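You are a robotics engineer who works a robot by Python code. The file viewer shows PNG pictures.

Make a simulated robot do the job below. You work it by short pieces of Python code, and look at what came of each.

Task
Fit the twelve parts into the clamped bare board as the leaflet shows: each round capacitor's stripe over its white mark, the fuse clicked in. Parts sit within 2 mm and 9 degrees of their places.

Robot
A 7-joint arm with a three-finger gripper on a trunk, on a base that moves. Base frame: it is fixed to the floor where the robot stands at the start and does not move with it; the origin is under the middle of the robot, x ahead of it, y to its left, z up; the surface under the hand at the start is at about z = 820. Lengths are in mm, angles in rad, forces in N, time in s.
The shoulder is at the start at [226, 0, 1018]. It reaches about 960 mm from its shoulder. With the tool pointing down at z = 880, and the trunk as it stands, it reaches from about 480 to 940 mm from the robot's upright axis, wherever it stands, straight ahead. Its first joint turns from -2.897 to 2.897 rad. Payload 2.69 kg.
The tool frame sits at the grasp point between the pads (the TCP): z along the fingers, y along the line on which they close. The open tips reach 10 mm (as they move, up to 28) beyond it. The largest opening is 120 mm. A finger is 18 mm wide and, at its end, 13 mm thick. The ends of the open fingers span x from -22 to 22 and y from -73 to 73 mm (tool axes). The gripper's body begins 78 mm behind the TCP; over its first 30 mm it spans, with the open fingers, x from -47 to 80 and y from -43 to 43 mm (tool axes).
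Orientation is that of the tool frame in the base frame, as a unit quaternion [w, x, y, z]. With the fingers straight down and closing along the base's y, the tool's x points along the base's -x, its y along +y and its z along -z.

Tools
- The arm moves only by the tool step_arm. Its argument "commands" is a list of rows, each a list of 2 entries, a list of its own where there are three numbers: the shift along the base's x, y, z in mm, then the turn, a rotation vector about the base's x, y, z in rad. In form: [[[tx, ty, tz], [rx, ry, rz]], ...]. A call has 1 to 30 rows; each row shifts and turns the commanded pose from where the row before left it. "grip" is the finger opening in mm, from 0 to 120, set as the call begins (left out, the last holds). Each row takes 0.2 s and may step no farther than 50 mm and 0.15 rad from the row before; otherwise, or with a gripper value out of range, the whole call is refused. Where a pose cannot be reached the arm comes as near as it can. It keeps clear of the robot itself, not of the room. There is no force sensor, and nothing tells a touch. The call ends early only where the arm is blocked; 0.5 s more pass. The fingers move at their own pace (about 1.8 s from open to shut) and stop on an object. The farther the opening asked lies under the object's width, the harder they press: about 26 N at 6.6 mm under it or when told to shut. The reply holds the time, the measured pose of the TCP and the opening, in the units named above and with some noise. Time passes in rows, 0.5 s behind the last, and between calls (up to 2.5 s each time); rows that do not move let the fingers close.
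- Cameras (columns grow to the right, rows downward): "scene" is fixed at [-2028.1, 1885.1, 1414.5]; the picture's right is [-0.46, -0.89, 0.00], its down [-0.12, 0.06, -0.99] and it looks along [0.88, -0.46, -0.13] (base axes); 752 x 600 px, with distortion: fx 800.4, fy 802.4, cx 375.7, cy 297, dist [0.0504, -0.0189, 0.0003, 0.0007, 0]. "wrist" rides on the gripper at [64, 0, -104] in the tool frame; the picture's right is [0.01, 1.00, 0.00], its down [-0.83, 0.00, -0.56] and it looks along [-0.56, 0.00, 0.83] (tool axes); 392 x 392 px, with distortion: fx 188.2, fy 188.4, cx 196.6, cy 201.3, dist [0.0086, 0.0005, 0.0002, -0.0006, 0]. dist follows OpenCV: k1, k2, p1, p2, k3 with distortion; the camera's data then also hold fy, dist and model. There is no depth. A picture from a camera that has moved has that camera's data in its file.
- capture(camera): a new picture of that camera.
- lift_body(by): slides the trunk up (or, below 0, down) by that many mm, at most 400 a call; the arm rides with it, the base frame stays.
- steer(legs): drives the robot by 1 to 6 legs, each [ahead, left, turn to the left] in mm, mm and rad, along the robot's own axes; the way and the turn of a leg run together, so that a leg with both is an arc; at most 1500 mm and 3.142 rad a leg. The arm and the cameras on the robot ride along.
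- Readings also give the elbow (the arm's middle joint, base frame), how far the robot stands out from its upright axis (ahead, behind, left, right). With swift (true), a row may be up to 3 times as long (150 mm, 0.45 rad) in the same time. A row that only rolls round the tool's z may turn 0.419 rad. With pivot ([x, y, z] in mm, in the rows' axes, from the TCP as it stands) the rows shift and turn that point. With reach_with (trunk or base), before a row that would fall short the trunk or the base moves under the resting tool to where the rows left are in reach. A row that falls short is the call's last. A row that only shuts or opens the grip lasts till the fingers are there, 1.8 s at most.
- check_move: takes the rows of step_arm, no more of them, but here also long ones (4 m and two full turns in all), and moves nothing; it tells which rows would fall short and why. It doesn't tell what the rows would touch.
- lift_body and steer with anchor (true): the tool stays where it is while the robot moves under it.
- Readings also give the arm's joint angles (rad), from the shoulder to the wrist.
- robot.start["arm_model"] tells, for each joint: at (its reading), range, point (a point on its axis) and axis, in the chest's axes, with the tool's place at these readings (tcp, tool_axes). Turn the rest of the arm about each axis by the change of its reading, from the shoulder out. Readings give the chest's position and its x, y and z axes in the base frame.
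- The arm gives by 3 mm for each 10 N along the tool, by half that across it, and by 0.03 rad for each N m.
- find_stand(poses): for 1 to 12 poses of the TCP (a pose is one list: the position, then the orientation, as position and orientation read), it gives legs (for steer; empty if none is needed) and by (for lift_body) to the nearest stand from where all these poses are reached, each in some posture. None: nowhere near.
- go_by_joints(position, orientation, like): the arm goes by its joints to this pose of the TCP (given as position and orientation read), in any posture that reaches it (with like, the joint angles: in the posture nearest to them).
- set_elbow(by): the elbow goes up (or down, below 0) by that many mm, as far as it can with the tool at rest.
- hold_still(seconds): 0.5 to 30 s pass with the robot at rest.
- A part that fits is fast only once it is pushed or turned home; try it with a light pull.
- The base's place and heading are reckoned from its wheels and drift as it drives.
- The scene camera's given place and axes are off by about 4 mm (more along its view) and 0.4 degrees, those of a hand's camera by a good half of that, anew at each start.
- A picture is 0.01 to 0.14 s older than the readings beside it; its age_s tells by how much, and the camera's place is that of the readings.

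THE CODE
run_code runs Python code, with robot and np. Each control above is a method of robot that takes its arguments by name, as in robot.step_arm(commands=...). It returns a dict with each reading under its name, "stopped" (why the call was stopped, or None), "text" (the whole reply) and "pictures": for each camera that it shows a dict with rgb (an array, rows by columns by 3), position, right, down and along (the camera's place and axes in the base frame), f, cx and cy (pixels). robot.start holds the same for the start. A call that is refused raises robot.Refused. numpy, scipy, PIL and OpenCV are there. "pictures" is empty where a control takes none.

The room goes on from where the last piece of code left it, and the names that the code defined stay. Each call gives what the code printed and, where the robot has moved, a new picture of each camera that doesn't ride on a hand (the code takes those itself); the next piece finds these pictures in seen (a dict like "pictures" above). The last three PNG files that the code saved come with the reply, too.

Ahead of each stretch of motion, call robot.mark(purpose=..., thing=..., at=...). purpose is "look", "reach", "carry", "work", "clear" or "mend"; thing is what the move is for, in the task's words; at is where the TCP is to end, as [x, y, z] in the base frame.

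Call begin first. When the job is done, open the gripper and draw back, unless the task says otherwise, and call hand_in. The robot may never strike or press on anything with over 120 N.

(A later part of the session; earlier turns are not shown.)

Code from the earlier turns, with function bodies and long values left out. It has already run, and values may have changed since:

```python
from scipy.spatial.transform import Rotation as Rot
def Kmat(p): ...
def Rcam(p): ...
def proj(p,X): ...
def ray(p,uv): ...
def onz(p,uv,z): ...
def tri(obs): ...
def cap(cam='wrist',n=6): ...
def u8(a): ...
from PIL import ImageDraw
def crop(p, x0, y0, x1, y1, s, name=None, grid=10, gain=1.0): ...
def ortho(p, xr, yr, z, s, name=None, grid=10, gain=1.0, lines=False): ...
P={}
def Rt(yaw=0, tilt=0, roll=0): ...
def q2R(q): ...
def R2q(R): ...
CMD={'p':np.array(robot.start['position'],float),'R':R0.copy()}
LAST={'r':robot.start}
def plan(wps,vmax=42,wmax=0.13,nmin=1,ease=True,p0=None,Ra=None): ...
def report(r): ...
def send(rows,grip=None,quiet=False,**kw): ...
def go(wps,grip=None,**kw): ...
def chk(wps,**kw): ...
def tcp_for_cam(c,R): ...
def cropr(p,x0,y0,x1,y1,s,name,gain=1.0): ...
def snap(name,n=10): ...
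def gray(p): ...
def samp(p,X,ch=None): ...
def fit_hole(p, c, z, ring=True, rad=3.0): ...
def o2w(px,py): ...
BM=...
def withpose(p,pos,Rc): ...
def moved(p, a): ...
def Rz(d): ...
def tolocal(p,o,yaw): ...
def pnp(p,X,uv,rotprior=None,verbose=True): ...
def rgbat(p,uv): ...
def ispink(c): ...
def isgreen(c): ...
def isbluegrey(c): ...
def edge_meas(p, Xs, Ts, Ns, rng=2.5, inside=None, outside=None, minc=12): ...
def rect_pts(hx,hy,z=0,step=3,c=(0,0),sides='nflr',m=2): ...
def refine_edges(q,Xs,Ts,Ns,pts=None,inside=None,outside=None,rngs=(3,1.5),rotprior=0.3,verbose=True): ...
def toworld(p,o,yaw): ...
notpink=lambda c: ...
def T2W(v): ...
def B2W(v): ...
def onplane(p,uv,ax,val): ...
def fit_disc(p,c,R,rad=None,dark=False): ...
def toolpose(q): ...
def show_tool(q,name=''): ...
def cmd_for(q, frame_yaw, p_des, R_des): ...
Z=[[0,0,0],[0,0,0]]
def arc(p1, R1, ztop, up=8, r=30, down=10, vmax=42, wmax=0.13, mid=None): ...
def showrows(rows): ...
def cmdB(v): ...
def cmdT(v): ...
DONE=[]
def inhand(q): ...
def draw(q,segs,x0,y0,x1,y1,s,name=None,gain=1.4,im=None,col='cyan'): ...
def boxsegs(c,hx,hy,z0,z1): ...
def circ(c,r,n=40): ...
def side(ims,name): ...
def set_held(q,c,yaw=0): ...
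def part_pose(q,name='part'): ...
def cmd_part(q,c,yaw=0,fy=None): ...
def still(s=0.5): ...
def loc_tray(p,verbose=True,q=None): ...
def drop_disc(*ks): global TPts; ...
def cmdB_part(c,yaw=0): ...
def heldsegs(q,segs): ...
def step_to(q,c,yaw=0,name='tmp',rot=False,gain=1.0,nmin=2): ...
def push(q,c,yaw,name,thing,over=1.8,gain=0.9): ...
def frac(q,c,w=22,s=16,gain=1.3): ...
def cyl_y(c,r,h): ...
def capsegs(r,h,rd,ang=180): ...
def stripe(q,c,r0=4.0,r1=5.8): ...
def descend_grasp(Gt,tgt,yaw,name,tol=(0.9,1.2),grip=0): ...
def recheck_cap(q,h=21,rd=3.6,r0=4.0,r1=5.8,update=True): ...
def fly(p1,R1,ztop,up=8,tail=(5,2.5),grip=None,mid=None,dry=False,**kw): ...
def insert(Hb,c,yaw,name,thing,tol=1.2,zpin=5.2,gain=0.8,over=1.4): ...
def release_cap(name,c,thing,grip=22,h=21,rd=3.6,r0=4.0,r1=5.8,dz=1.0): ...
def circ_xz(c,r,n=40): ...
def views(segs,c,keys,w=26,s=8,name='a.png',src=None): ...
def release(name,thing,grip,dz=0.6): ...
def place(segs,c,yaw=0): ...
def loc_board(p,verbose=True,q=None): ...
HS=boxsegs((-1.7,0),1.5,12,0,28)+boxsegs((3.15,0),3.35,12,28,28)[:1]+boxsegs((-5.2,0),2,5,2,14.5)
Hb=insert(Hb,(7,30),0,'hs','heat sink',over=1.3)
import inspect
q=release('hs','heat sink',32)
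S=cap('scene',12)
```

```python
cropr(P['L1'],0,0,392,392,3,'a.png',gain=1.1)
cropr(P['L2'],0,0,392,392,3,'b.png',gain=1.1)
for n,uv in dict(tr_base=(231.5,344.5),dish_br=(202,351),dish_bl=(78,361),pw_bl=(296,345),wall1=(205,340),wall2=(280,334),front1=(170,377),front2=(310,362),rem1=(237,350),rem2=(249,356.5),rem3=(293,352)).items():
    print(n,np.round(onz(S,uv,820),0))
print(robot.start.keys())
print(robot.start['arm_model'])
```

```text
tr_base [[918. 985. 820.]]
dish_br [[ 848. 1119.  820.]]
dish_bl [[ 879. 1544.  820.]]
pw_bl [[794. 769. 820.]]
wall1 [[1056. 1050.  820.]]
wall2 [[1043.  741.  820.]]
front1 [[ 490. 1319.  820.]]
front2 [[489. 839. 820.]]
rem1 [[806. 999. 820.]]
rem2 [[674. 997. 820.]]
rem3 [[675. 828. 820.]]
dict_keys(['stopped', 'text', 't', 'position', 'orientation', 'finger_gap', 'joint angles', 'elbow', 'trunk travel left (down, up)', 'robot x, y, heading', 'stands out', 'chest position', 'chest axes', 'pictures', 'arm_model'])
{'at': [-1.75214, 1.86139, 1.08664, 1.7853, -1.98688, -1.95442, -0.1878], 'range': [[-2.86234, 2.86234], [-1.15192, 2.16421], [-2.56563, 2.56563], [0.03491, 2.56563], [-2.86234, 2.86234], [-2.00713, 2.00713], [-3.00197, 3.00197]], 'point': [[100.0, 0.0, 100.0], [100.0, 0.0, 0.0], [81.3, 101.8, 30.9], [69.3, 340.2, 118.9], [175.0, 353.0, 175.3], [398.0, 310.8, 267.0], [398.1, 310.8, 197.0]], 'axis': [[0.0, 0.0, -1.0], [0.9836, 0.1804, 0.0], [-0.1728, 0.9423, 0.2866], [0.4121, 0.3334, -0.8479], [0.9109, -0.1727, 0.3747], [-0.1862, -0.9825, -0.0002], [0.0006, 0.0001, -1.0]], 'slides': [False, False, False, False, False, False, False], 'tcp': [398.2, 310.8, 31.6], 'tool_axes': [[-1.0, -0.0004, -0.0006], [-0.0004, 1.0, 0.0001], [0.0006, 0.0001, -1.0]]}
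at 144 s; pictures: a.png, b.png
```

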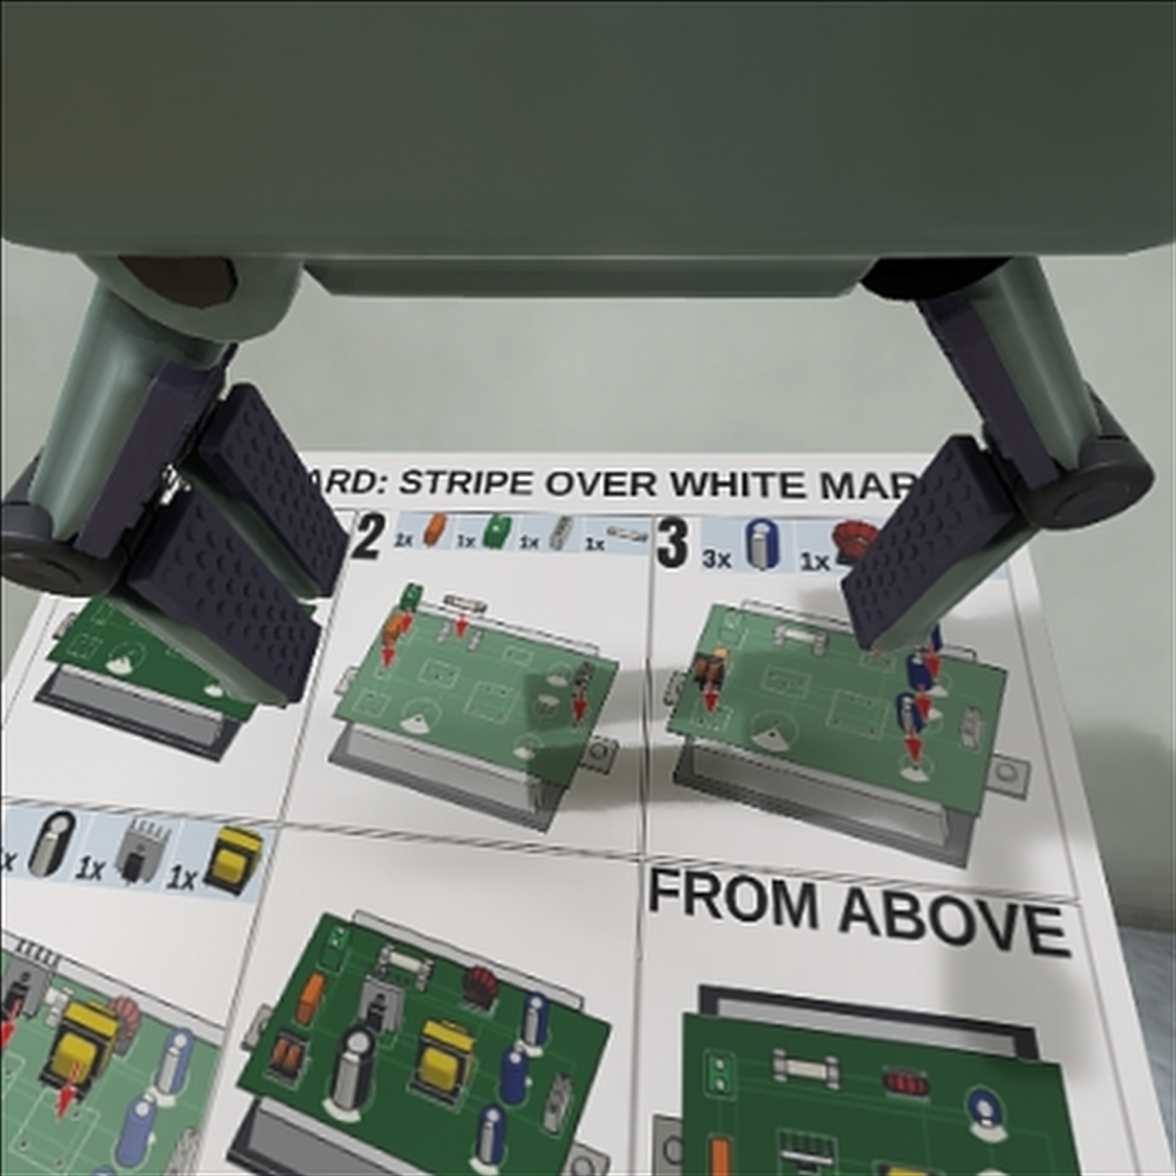

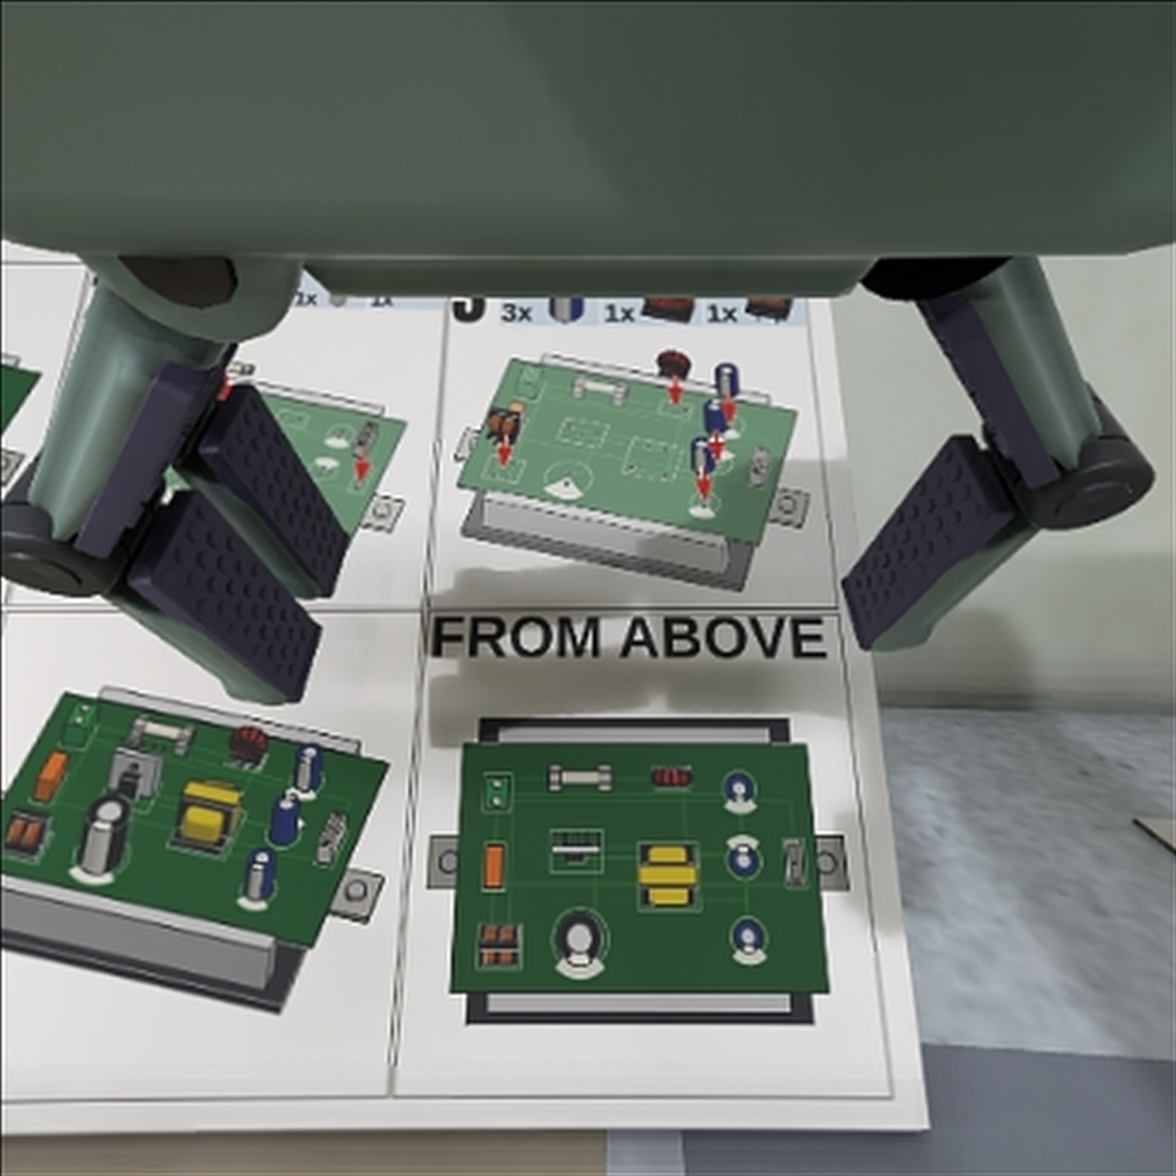

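```python
for n,uv in dict(lb_corner=(135,533),lb_far=(52,390),lb2=(0,560),lb3=(145,558),lb4=(165,598)).items():
    print(n,np.round(onz(S,uv,820),0))
for n,uv in dict(leg1=(248,595),leg2=(408,554),leg3=(210,546),foot1=(527,592),foot2=(595,575)).items():
    print(n,np.round(onz(S,uv,0),0))
def pose(p,R): return [float(x) for x in p]+[float(x) for x in R2q(R)]
poses=[pose([918,985,862],Rt(-15)),pose([885,985,885],Rt(-15,40)),pose([650,222,890],Rt(-90)),pose([650,222,890],Rt(90))]
for ps in (poses[:2],poses[:3],poses):
    r=robot.find_stand(poses=ps); print(r['text'])
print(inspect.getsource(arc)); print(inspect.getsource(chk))
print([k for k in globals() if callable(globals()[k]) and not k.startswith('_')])
```

```text
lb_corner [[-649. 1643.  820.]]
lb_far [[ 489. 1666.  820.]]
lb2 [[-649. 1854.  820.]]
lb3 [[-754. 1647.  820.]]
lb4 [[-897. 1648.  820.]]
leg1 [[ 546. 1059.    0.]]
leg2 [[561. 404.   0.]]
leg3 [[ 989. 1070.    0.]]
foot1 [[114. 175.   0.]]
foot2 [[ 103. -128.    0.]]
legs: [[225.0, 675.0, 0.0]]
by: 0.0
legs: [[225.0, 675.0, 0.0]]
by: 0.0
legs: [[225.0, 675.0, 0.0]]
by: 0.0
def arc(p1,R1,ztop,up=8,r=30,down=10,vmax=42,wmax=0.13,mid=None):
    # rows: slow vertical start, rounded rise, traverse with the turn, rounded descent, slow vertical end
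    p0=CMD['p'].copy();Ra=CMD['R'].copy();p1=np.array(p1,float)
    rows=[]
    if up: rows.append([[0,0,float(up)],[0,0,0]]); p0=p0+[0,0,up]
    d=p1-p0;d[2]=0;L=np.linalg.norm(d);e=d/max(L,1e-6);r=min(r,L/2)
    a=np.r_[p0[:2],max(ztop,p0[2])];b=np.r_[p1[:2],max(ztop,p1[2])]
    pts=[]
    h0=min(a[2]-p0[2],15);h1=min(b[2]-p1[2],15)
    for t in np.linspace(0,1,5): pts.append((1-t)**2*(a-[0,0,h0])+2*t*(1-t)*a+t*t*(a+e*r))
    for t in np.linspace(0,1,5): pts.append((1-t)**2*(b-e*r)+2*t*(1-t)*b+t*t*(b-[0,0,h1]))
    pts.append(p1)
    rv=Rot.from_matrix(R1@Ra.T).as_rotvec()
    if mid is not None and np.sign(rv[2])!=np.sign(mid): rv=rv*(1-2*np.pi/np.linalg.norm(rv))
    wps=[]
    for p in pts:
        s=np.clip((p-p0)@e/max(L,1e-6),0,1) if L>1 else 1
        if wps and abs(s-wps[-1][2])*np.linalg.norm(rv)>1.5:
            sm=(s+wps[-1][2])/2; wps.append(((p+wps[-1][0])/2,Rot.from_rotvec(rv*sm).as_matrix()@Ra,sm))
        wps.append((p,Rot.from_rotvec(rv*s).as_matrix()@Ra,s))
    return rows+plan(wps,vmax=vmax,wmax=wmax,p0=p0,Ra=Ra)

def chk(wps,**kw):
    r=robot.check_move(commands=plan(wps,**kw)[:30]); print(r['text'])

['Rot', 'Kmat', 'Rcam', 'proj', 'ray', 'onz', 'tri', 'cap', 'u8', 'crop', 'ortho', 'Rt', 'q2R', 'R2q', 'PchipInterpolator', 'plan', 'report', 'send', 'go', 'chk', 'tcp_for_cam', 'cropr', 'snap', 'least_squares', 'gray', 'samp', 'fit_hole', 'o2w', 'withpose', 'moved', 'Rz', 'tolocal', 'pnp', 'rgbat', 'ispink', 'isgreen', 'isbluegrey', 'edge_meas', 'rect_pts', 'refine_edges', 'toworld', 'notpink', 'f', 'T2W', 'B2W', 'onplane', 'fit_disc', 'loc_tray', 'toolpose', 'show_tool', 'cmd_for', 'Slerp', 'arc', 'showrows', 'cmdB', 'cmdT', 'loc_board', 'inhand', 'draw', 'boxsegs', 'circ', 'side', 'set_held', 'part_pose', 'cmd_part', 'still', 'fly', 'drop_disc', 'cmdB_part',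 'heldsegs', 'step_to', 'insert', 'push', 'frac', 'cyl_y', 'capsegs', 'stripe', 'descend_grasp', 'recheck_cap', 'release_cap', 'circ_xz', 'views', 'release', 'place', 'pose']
at 144 s; pictures: scene
```

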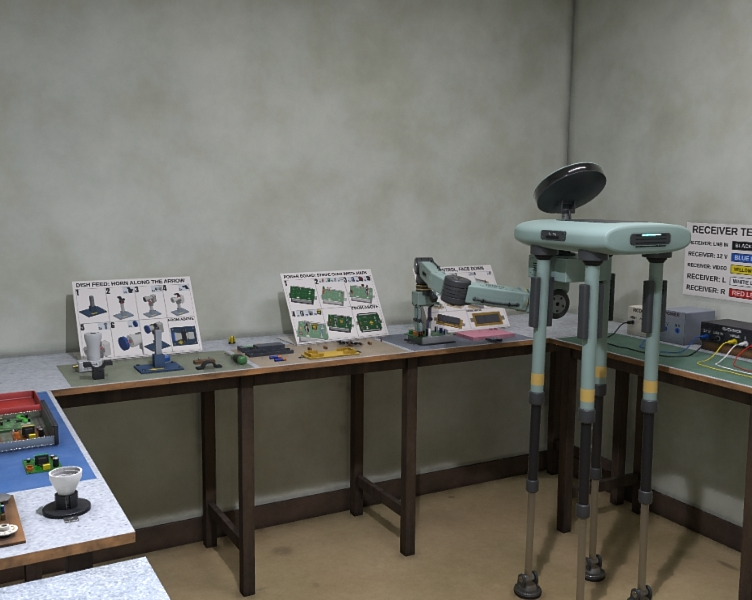

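```python
def longrows(wps,p0=None,Ra=None):
    p0=CMD['p'] if p0 is None else p0; Ra=CMD['R'] if Ra is None else Ra
    rows=[]
    for p,R in wps:
        p=np.array(p,float); rows.append([[float(x) for x in p-p0],[float(x) for x in Rot.from_matrix(R@Ra.T).as_rotvec()]]); p0=p;Ra=R
    return rows
for off in ([80,750,0],[120,720,0],[130,700,0],[160,700,0]):
  for yb in (-89,91):
    o=np.array(off,float)
    wps=[(CMD['p']+[0,0,70],CMD['R']),(np.array([885,985,885])-o,Rt(-10,40)),(np.array([918,985,895])-o,Rt(-15)),(np.array([918,985,855])-o,Rt(-15)),(np.array([918,985,925])-o,Rt(-15)),(np.array([760,900,950])-o,Rt(-15+(yb+15)*0.2)),(np.array([690,650,950])-o,Rt(-15+(yb+15)*0.5)),(np.array([650,222,940])-o,Rt(yb)),(np.array([650,222,880])-o,Rt(yb))]
    print(off,yb,robot.check_move(commands=longrows(wps))['text'])
```

```text
[80, 750, 0] -89 every row is in reach
[80, 750, 0] 91 every row is in reach
[120, 720, 0] -89 every row is in reach
[120, 720, 0] 91 would fall short: row 8, 9 (row 8: joint 2, 7 at its end (1 is at the shoulder); short by 89.0 mm and 0.192 rad; another posture of the arm reaches the last pose; with reach_with the robot looks for a place from which the rows are in reach)
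[130, 700, 0] -89 every row is in reach
[130, 700, 0] 91 would fall short: row 8, 9 (row 8: joint 2, 7 at its end (1 is at the shoulder); short by 105.0 mm and 0.227 rad; another posture of the arm reaches the last pose; with reach_with the robot looks for a place from which the rows are in reach)
[160, 700, 0] -89 every row is in reach
[160, 700, 0] 91 would fall short: row 8, 9 (row 8: joint 2, 7 at its end (1 is at the shoulder); short by 137.0 mm and 0.297 rad; another posture of the arm reaches the last pose; with reach_with the robot looks for a place from which the rows are in reach)
at 144 s; pictures: scene
```

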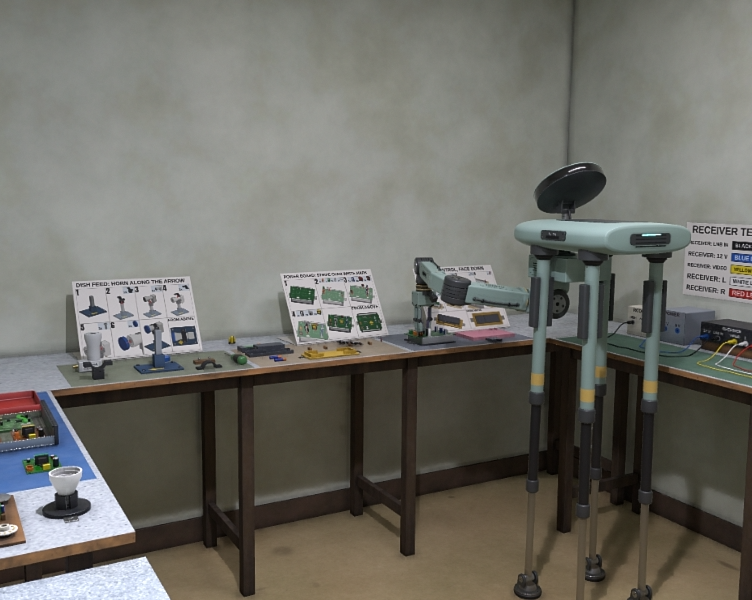

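```python
robot.mark(purpose='clear',thing='heat sink',at=[float(x) for x in CMD['p']+[0,0,75]])
r=send([[[0,0,8],[0,0,0]],[[0,0,22],[0,0,0]],[[0,0,30],[0,0,0]],[[0,0,15],[0,0,0]]])
H=snap('hs_clear'); q=loc_board(H); show_tool(q)
ortho(q,(-65,65),(-95,95),0,6,'a.png',gain=1.3)
crop(H,0,0,392,300,3,'b.png',grid=0,gain=1.2)
```

```text
t 145.2 pos [655.9, 267.2, 961.2] err [-0.3  0.5  0.8] rot err deg [-0.42  0.14 -0.11] gap 31.9 stop None
  q [-1.417, 1.791, 1.314, 1.656, -1.829, -1.803, -0.325] elbow [313.7, 337.6, 1105.7] base [1.3, -1.2, -0.001] chest [126.8, -1.0, 1019.8]
board: holes 4 discs 4 res 0.04 dpos [ 0.29 -0.61 -0.44] drot [-0.1  -0.24 -0.06]
 tool [  0.87  29.51 112.21] tip [ 0.83 29.29 84.21] rx,ry,yaw [-0.44  0.08  0.08]
at 145 s; pictures: scene, a.png, b.png
```

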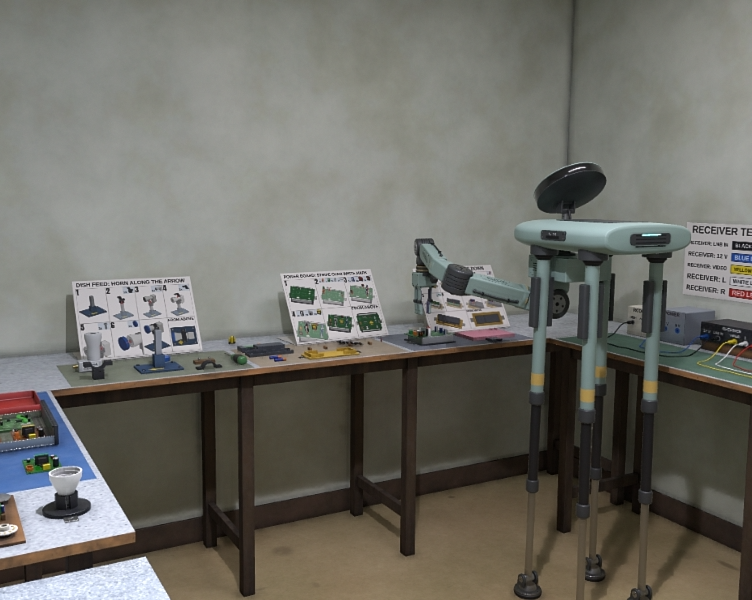

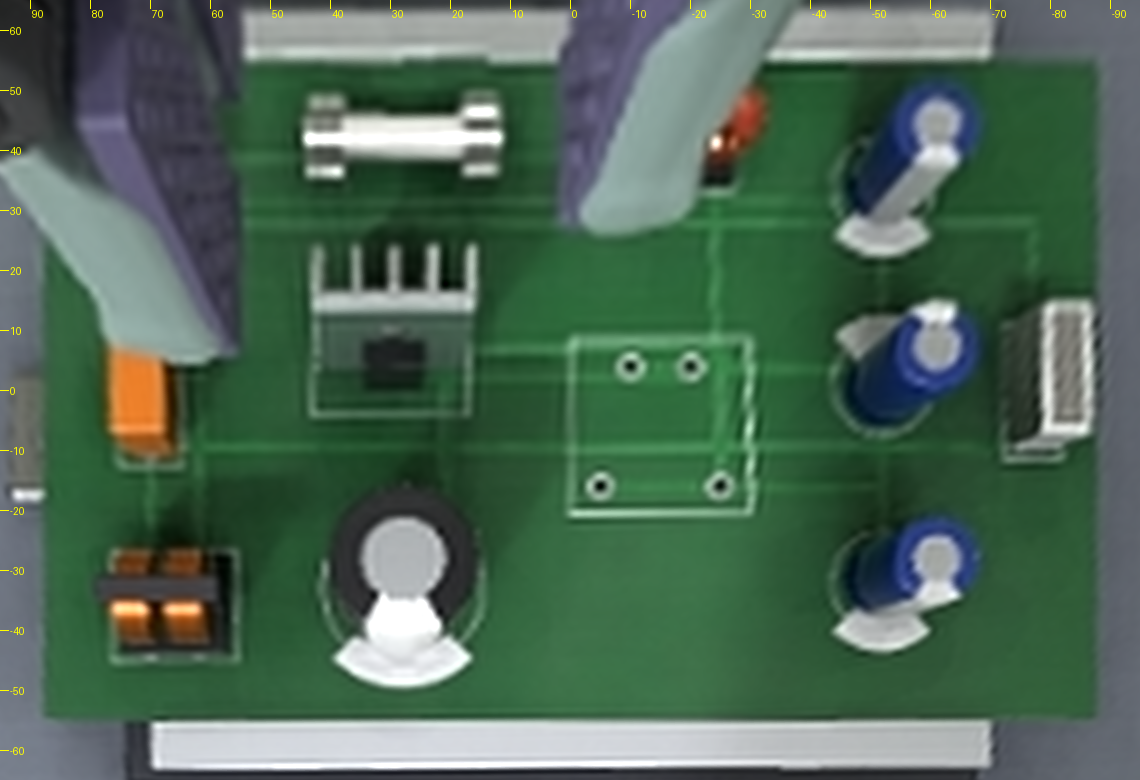

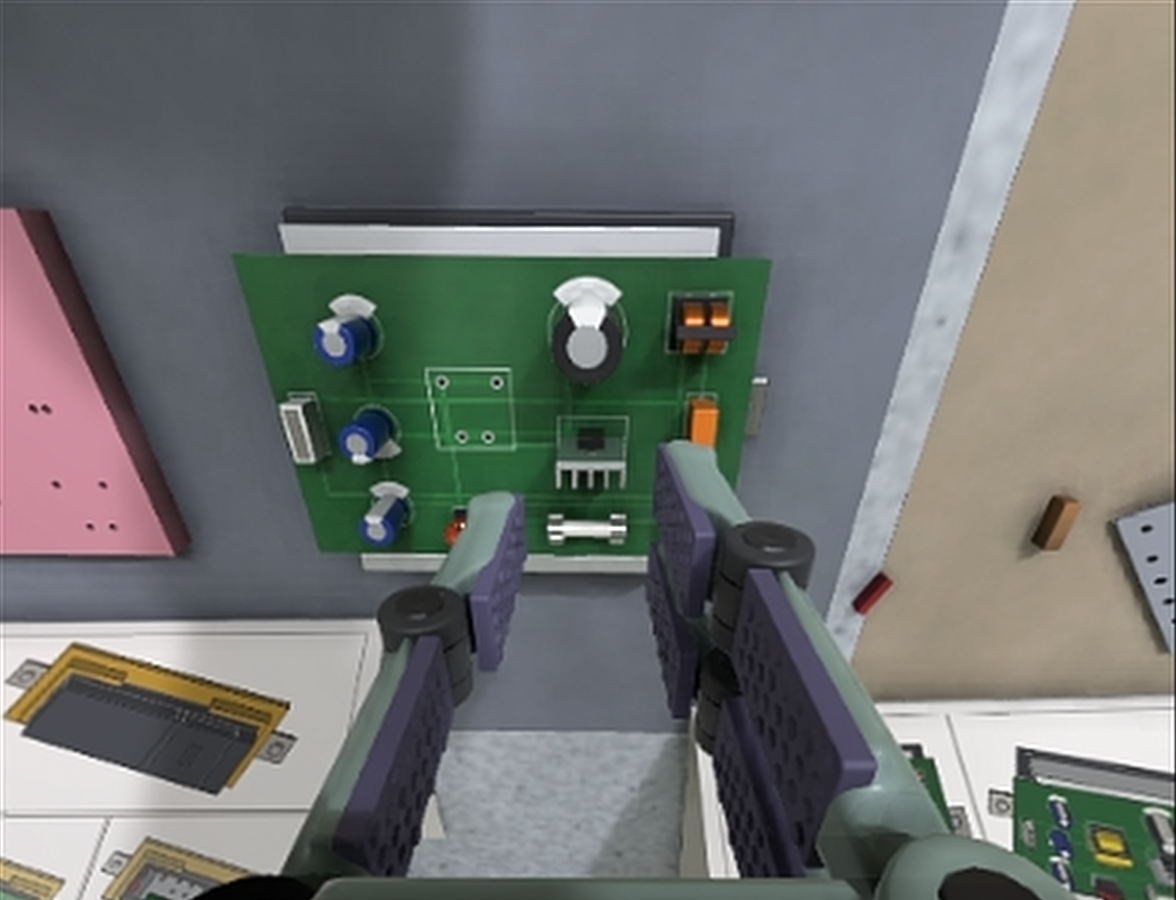

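```python
robot.mark(purpose='reach',thing='transformer',at=[736.0,1017.0,960.0])
r=robot.steer(legs=[[80,750,0]]); LAST['r']=r
print(r['text'])
H=snap('tr_far',12)
crop(H,0,0,392,300,3,'b.png',grid=20,gain=1.1)
print(proj(H,[918,985,836]))
```

```text
t: 151.3
position: [744.8, 982.7, 960.9]
orientation: [-0.003, -0.002, 1.0, -0.004]
finger_gap: 31.9
joint angles: [-1.417, 1.791, 1.316, 1.656, -1.829, -1.803, -0.325]
elbow: [407.2, 1060.4, 1107.5]
trunk travel left (down, up): [-596.0, 17.0]
robot x, y, heading: [85.4, 727.2, -0.02]
stands out: [703.0, 306.0, 405.0, 306.0]
chest position: [211.9, 724.3, 1017.9]
chest axes: [[0.9998, -0.0198, 0.0005], [0.0198, 0.9998, 0.0], [-0.0005, 0.0001, 1.0]]
[[198.68128883 241.31934226]]
at 151 s; pictures: scene, b.png
```

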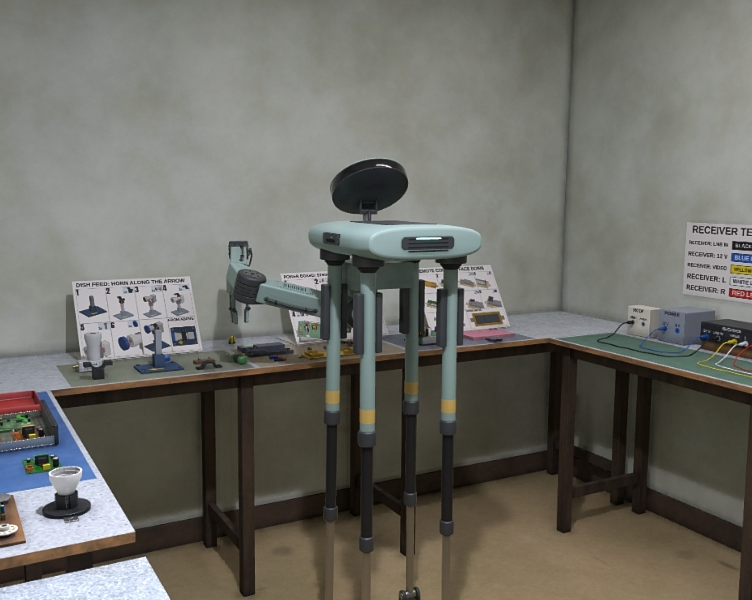

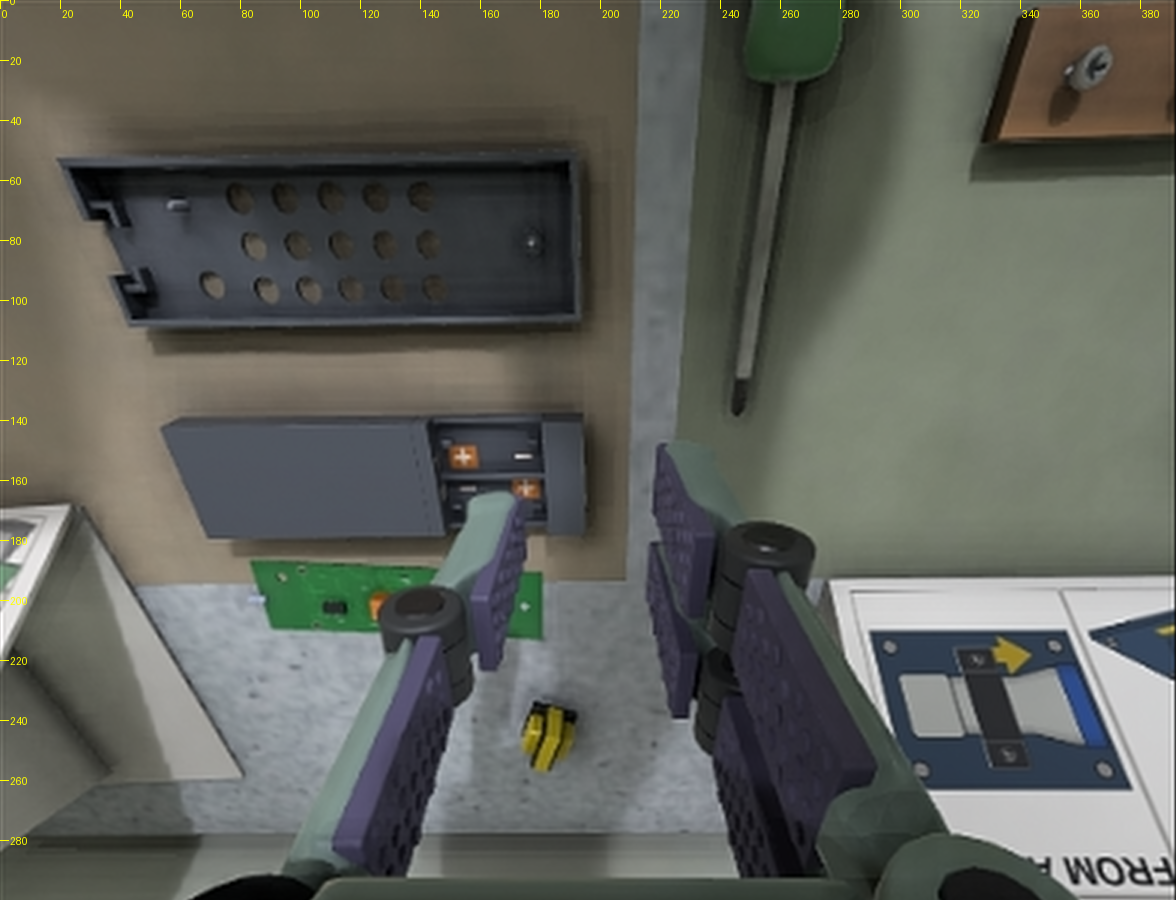

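```python
CMD_old=dict(p=CMD['p'].copy(),R=CMD['R'].copy())
rs=[robot.capture(camera='wrist') for i in range(10)]
print(rs[0].keys())
dh=np.degrees(-0.0198+0.001)
CMD['p']=Rz(dh)@(CMD_old['p']-[1.3,-1.2,0])+[85.4,727.2,0]; CMD['R']=Rz(dh)@CMD_old['R']
print(CMD['p'], toolpose(H)[0], np.degrees(Rot.from_matrix(toolpose(H)[1]@CMD['R'].T).as_rotvec()))
crop(H,168,228,198,262,30,'a.png',grid=2,gain=1.5)
ortho(H,(640,1080),(740,1200),820,2.4,'b.png',grid=20,gain=1.2)
print(onz(H,(183,245),836))
```

```text
dict_keys(['stopped', 'text', 'taken', 'pictures'])
[745.24223347 982.7294029  960.39371814] [747.67211146 980.64858288 963.39754112] [-0.25459729  0.20898437 -0.25218754]
[[927.30244552 957.91866827 836.        ]]
at 151 s; pictures: a.png, b.png
```

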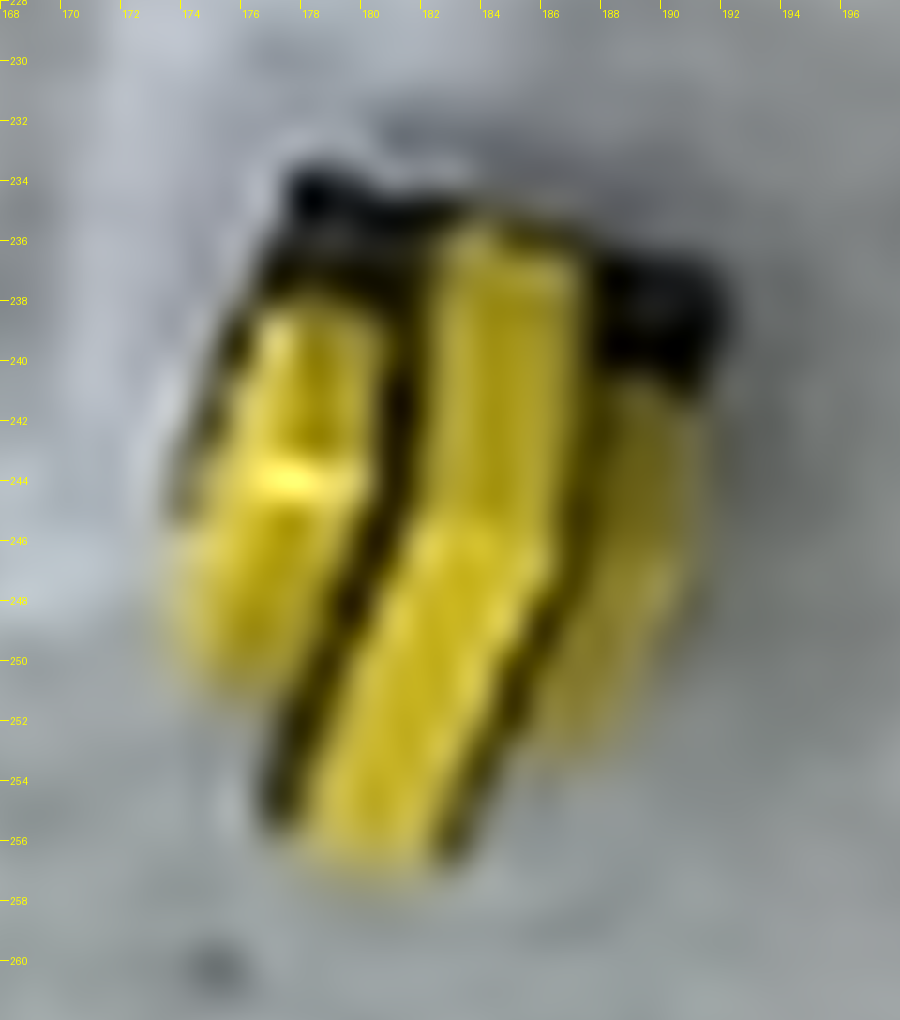

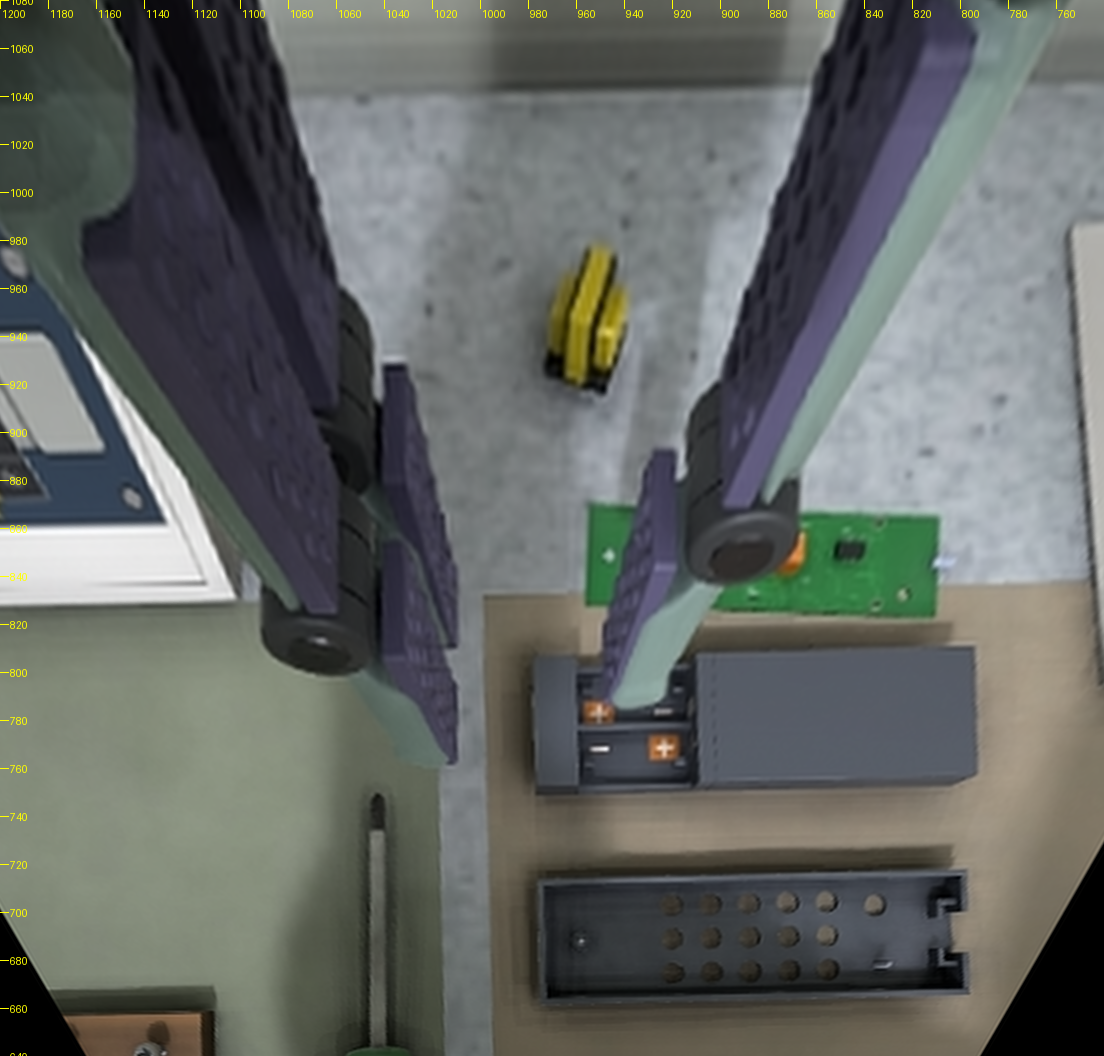

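```python
for z in (846,849,852,855):
    a=onz(H,[(183.7,246.0),(180.3,256.7)],z); print(z,np.round(a,1).tolist(),'len',np.round(np.linalg.norm(a[1]-a[0]),1),'yaw',np.round(np.degrees(np.arctan2(*(a[1]-a[0])[[1,0]])),1))
a=onz(H,[(177.5,233.4),(192.3,236.7)],824); print(np.round(a,1),np.linalg.norm(a[1]-a[0]),np.degrees(np.arctan2(*(a[1]-a[0])[[1,0]]))-90)
print(np.round(onz(H,[(185,235.3)],826),1))
# remote body height
print(np.round(onz(H,[(194,138),(194,141),(194,178)],820),1))
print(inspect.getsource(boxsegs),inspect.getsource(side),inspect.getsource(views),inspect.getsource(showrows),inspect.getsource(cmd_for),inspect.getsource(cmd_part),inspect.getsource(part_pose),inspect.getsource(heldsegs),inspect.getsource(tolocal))
yaw=-16; e=Rz(yaw)@[1,0,0]
look=np.array([929,958,886.])-e*(13+35)
rows=plan([(look,Rt(yaw,50))]); showrows(rows); print(look); print(robot.check_move(commands=rows)['text'])
```

```text
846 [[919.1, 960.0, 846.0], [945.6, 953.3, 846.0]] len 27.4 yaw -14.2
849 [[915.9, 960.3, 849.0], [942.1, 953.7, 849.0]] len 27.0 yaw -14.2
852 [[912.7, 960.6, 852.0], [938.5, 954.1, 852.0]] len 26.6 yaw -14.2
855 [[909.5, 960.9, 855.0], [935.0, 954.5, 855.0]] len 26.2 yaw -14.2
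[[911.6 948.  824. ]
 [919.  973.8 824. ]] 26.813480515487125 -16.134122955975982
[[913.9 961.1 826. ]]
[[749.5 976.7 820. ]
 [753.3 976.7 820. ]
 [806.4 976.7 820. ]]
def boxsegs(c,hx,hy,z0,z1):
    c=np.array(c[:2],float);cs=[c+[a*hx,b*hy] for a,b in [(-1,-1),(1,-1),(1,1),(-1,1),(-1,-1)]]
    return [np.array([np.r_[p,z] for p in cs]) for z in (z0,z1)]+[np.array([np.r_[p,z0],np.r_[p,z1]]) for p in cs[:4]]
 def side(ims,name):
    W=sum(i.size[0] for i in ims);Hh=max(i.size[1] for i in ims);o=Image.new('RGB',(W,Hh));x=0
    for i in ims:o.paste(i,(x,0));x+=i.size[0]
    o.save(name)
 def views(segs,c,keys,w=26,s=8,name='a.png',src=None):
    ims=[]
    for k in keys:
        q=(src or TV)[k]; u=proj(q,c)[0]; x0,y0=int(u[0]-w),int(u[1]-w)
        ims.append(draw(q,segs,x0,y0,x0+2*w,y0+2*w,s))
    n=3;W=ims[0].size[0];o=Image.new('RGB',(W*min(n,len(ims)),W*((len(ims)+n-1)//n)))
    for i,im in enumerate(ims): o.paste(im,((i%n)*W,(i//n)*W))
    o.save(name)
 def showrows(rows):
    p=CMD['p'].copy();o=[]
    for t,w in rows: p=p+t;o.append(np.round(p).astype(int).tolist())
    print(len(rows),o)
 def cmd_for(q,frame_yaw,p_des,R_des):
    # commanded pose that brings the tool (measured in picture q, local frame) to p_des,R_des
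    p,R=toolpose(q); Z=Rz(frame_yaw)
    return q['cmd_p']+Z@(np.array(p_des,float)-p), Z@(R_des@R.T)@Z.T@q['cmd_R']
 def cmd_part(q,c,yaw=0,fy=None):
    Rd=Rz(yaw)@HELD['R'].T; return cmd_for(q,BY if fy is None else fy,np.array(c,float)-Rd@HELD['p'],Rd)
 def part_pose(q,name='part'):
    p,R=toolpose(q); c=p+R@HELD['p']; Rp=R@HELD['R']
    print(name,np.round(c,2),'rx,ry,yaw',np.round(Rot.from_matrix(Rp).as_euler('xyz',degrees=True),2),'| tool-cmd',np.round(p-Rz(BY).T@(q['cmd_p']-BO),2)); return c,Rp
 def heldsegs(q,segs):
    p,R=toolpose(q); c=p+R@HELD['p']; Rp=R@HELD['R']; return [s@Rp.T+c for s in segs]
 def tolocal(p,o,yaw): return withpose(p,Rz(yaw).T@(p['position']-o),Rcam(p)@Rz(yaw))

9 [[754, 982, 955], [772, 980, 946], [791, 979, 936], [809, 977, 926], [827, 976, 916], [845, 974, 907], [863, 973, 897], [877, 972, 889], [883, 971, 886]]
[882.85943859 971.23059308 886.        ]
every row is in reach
at 151 s; pictures: scene
```

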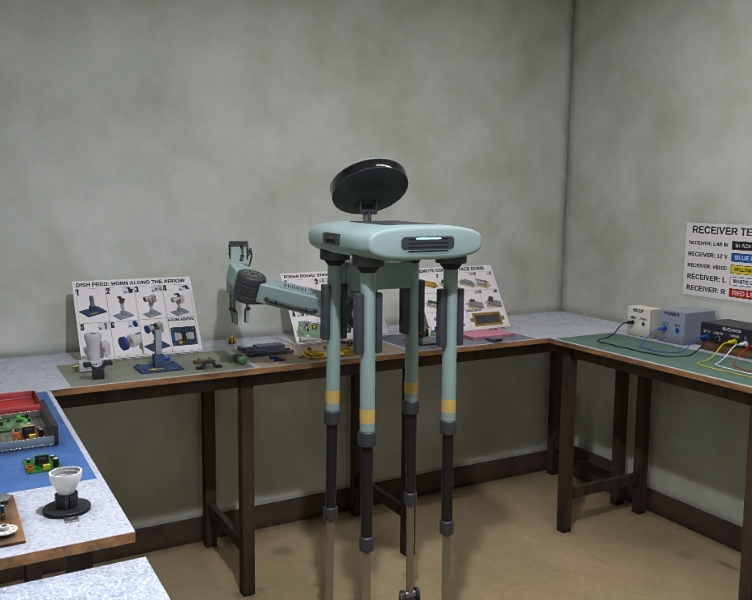

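```python
yaw=-15.5; e=Rz(yaw)@[1,0,0]
look=np.array([927,957.5,886.])-e*(13+35)
robot.mark(purpose='reach',thing='transformer',at=[float(x) for x in look])
r=send(plan([(look,Rt(yaw,50))])+[Z],grip=42)
H=snap('tr_look',24)
crop(H,0,0,392,300,3,'b.png',grid=20,gain=1.1)
u=proj(H,[927,957.5,832])[0]; print(u)
crop(H,int(u[0])-28,int(u[1])-28,int(u[0])+28,int(u[1])+28,18,'a.png',grid=4,gain=1.3)
```

```text
t 153.5 pos [882.2, 969.9, 885.8] err [ 1.5 -0.4 -0.2] rot err deg [-0.08  0.35 -0.28] gap 42.1 stop None
  q [-1.531, 1.312, 1.311, 1.82, -1.405, -1.012, 0.033] elbow [367.1, 1070.0, 935.6] base [85.5, 727.2, -0.02] chest [213.0, 723.9, 1018.1]
[195.68628015 142.63467249]
at 154 s; pictures: scene, b.png, a.png
```

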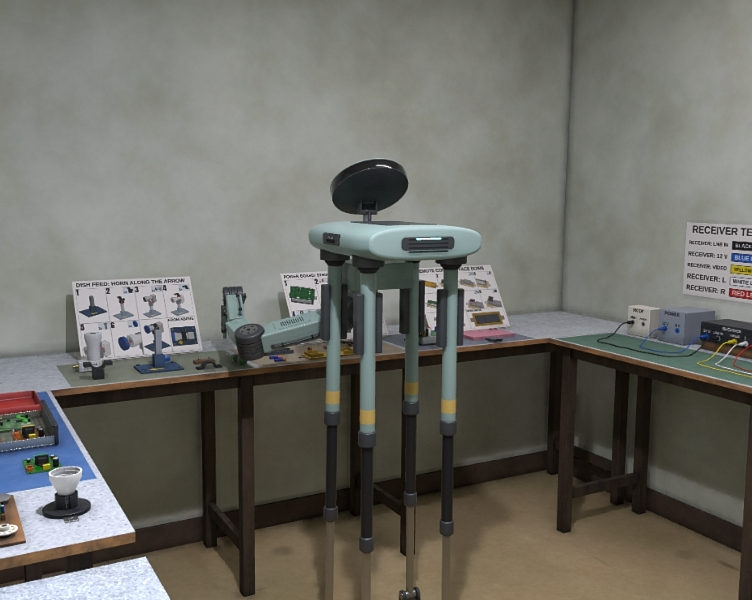

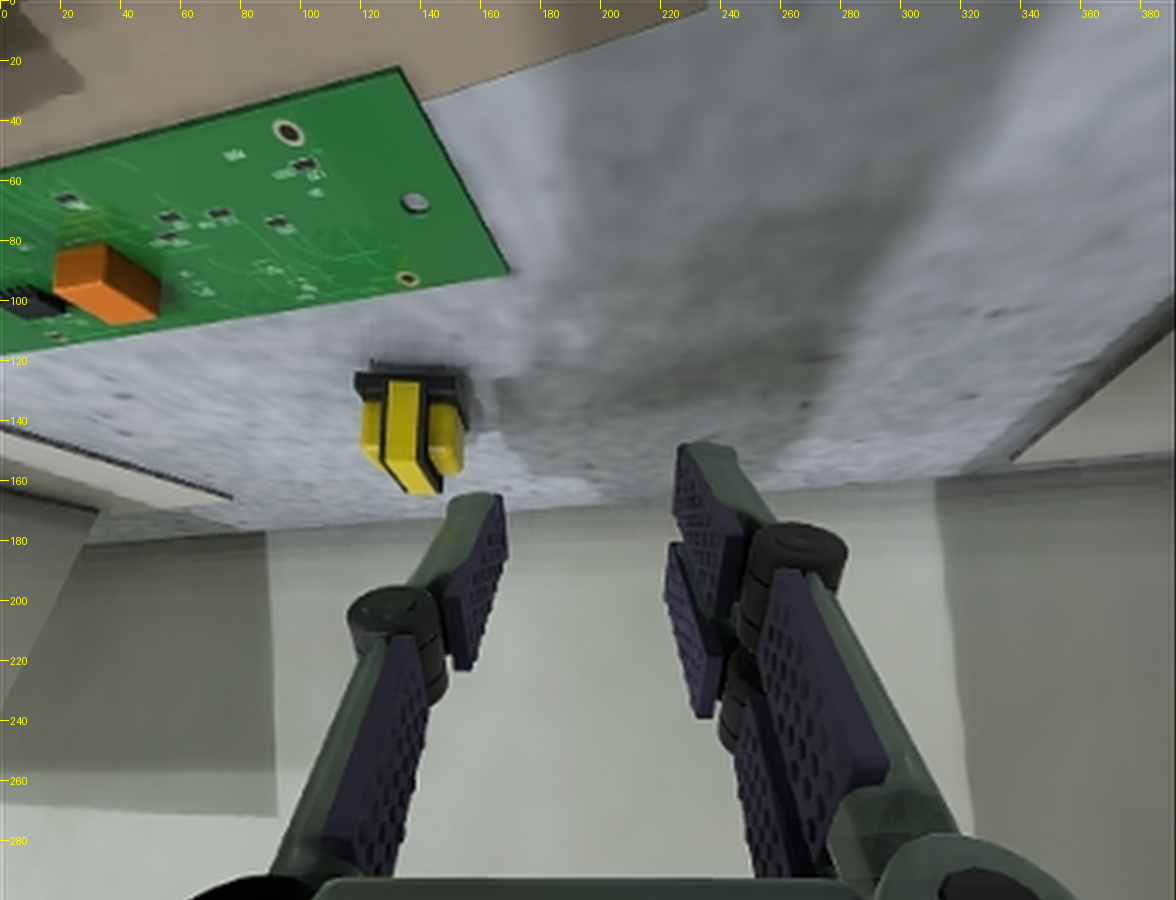

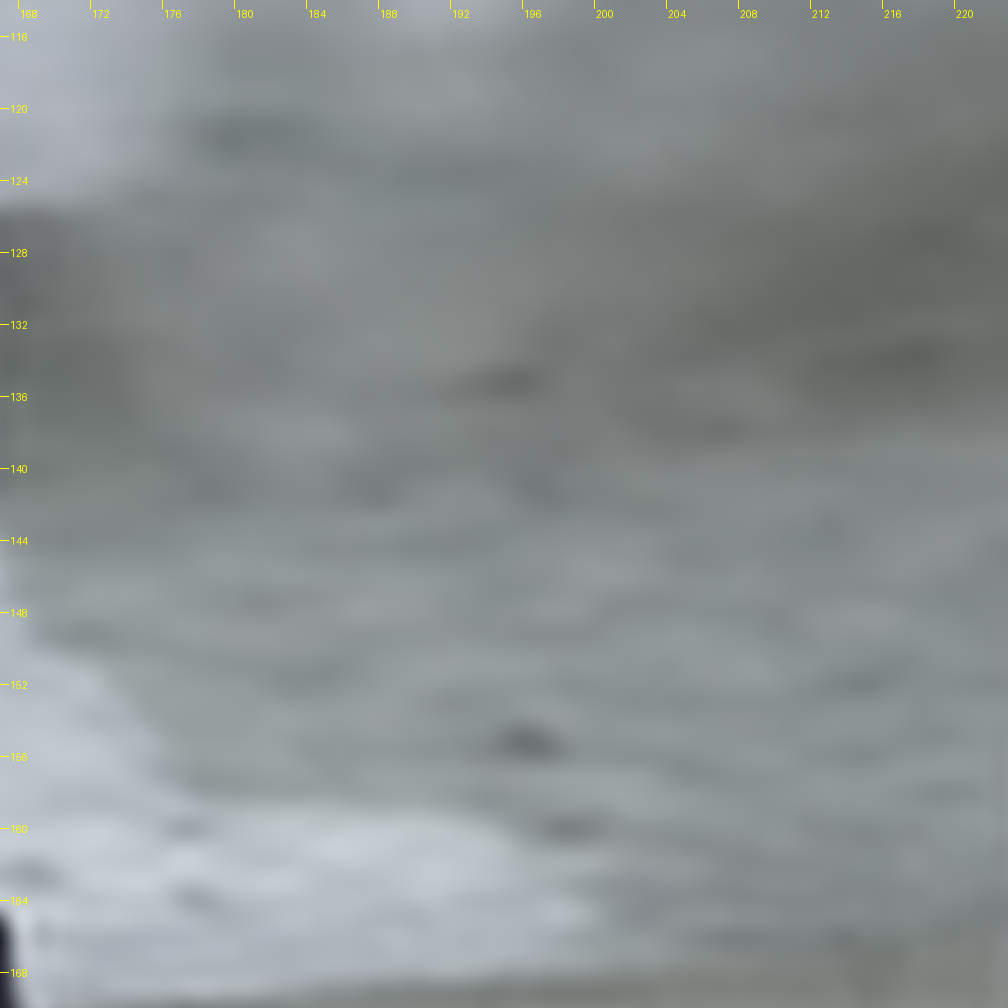

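```python
F=P['tr_far']
print(LAST['r']['text'])
print('cam far',F['position'],F['right'],F['along']); print('cam look',H['position'],H['right'],H['along'])
print('pcb far corner',onz(F,(181,213),822),onz(H,(170,90.5),822))
print('pcb near corner',onz(F,(181,191),822),onz(H,(133,22.5),822))
print('mat corner',onz(F,(208.5,193),820),onz(H,(236,2),820))
print('tr base corner',onz(F,(177.5,233.4),824),onz(H,(118.5,124),824))
crop(H,108,110,168,170,17,'a.png',grid=4,gain=1.4)
ortho(H,(780,1080),(780,1120),820,3,'b.png',grid=20,gain=1.2)
S3=cap('scene',8); P['S3']=S3
im=crop(S3,190,260,340,400,7,grid=10); 
d=ImageDraw.Draw(im)
for p in [toolpose(H)[0],H['position'],LAST['r']['elbow']]:
    u=(proj(S3,p)[0]-[190,260])*7; d.ellipse([u[0]-5,u[1]-5,u[0]+5,u[1]+5],outline='red')
im.save('c.png')
```

```text
t: 153.5
position: [882.2, 969.9, 885.8]
orientation: [0.416, 0.124, 0.899, -0.059]
finger_gap: 42.1
joint angles: [-1.531, 1.312, 1.311, 1.82, -1.405, -1.012, 0.033]
elbow: [367.1, 1070.0, 935.6]
joints allow a turn about the tool's z of: [2.967, -3.142]
trunk travel left (down, up): [-596.0, 17.0]
robot x, y, heading: [85.5, 727.2, -0.02]
stands out: [835.0, 306.0, 414.0, 306.0]
chest position: [213.0, 723.9, 1018.1]
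chest axes: [[0.9998, -0.0198, -0.0001], [0.0198, 0.9998, 0.0], [0.0001, 0.0, 1.0]]
cam far [ 684.1  981.7 1067. ] [-0.0075  0.9999 -0.0087] [ 0.5502 -0.0032 -0.8351]
cam look [ 767.9 1003.1  904.9] [ 0.2677  0.9635 -0.007 ] [ 0.9571 -0.2668 -0.113 ]
pcb far corner [[868.61779649 955.56939581 822.        ]] [[869.88237142 956.73069438 822.        ]]
pcb near corner [[827.27616278 957.1430231  822.        ]] [[828.44373822 958.15417128 822.        ]]
mat corner [[831.43904949 998.81384208 820.        ]] [[ 833.78328332 1000.03453654  820.        ]]
tr base corner [[911.55649678 948.00182346 824.        ]] [[893.3817262  900.43264087 824.        ]]
at 154 s; pictures: a.png, b.png, c.png
```

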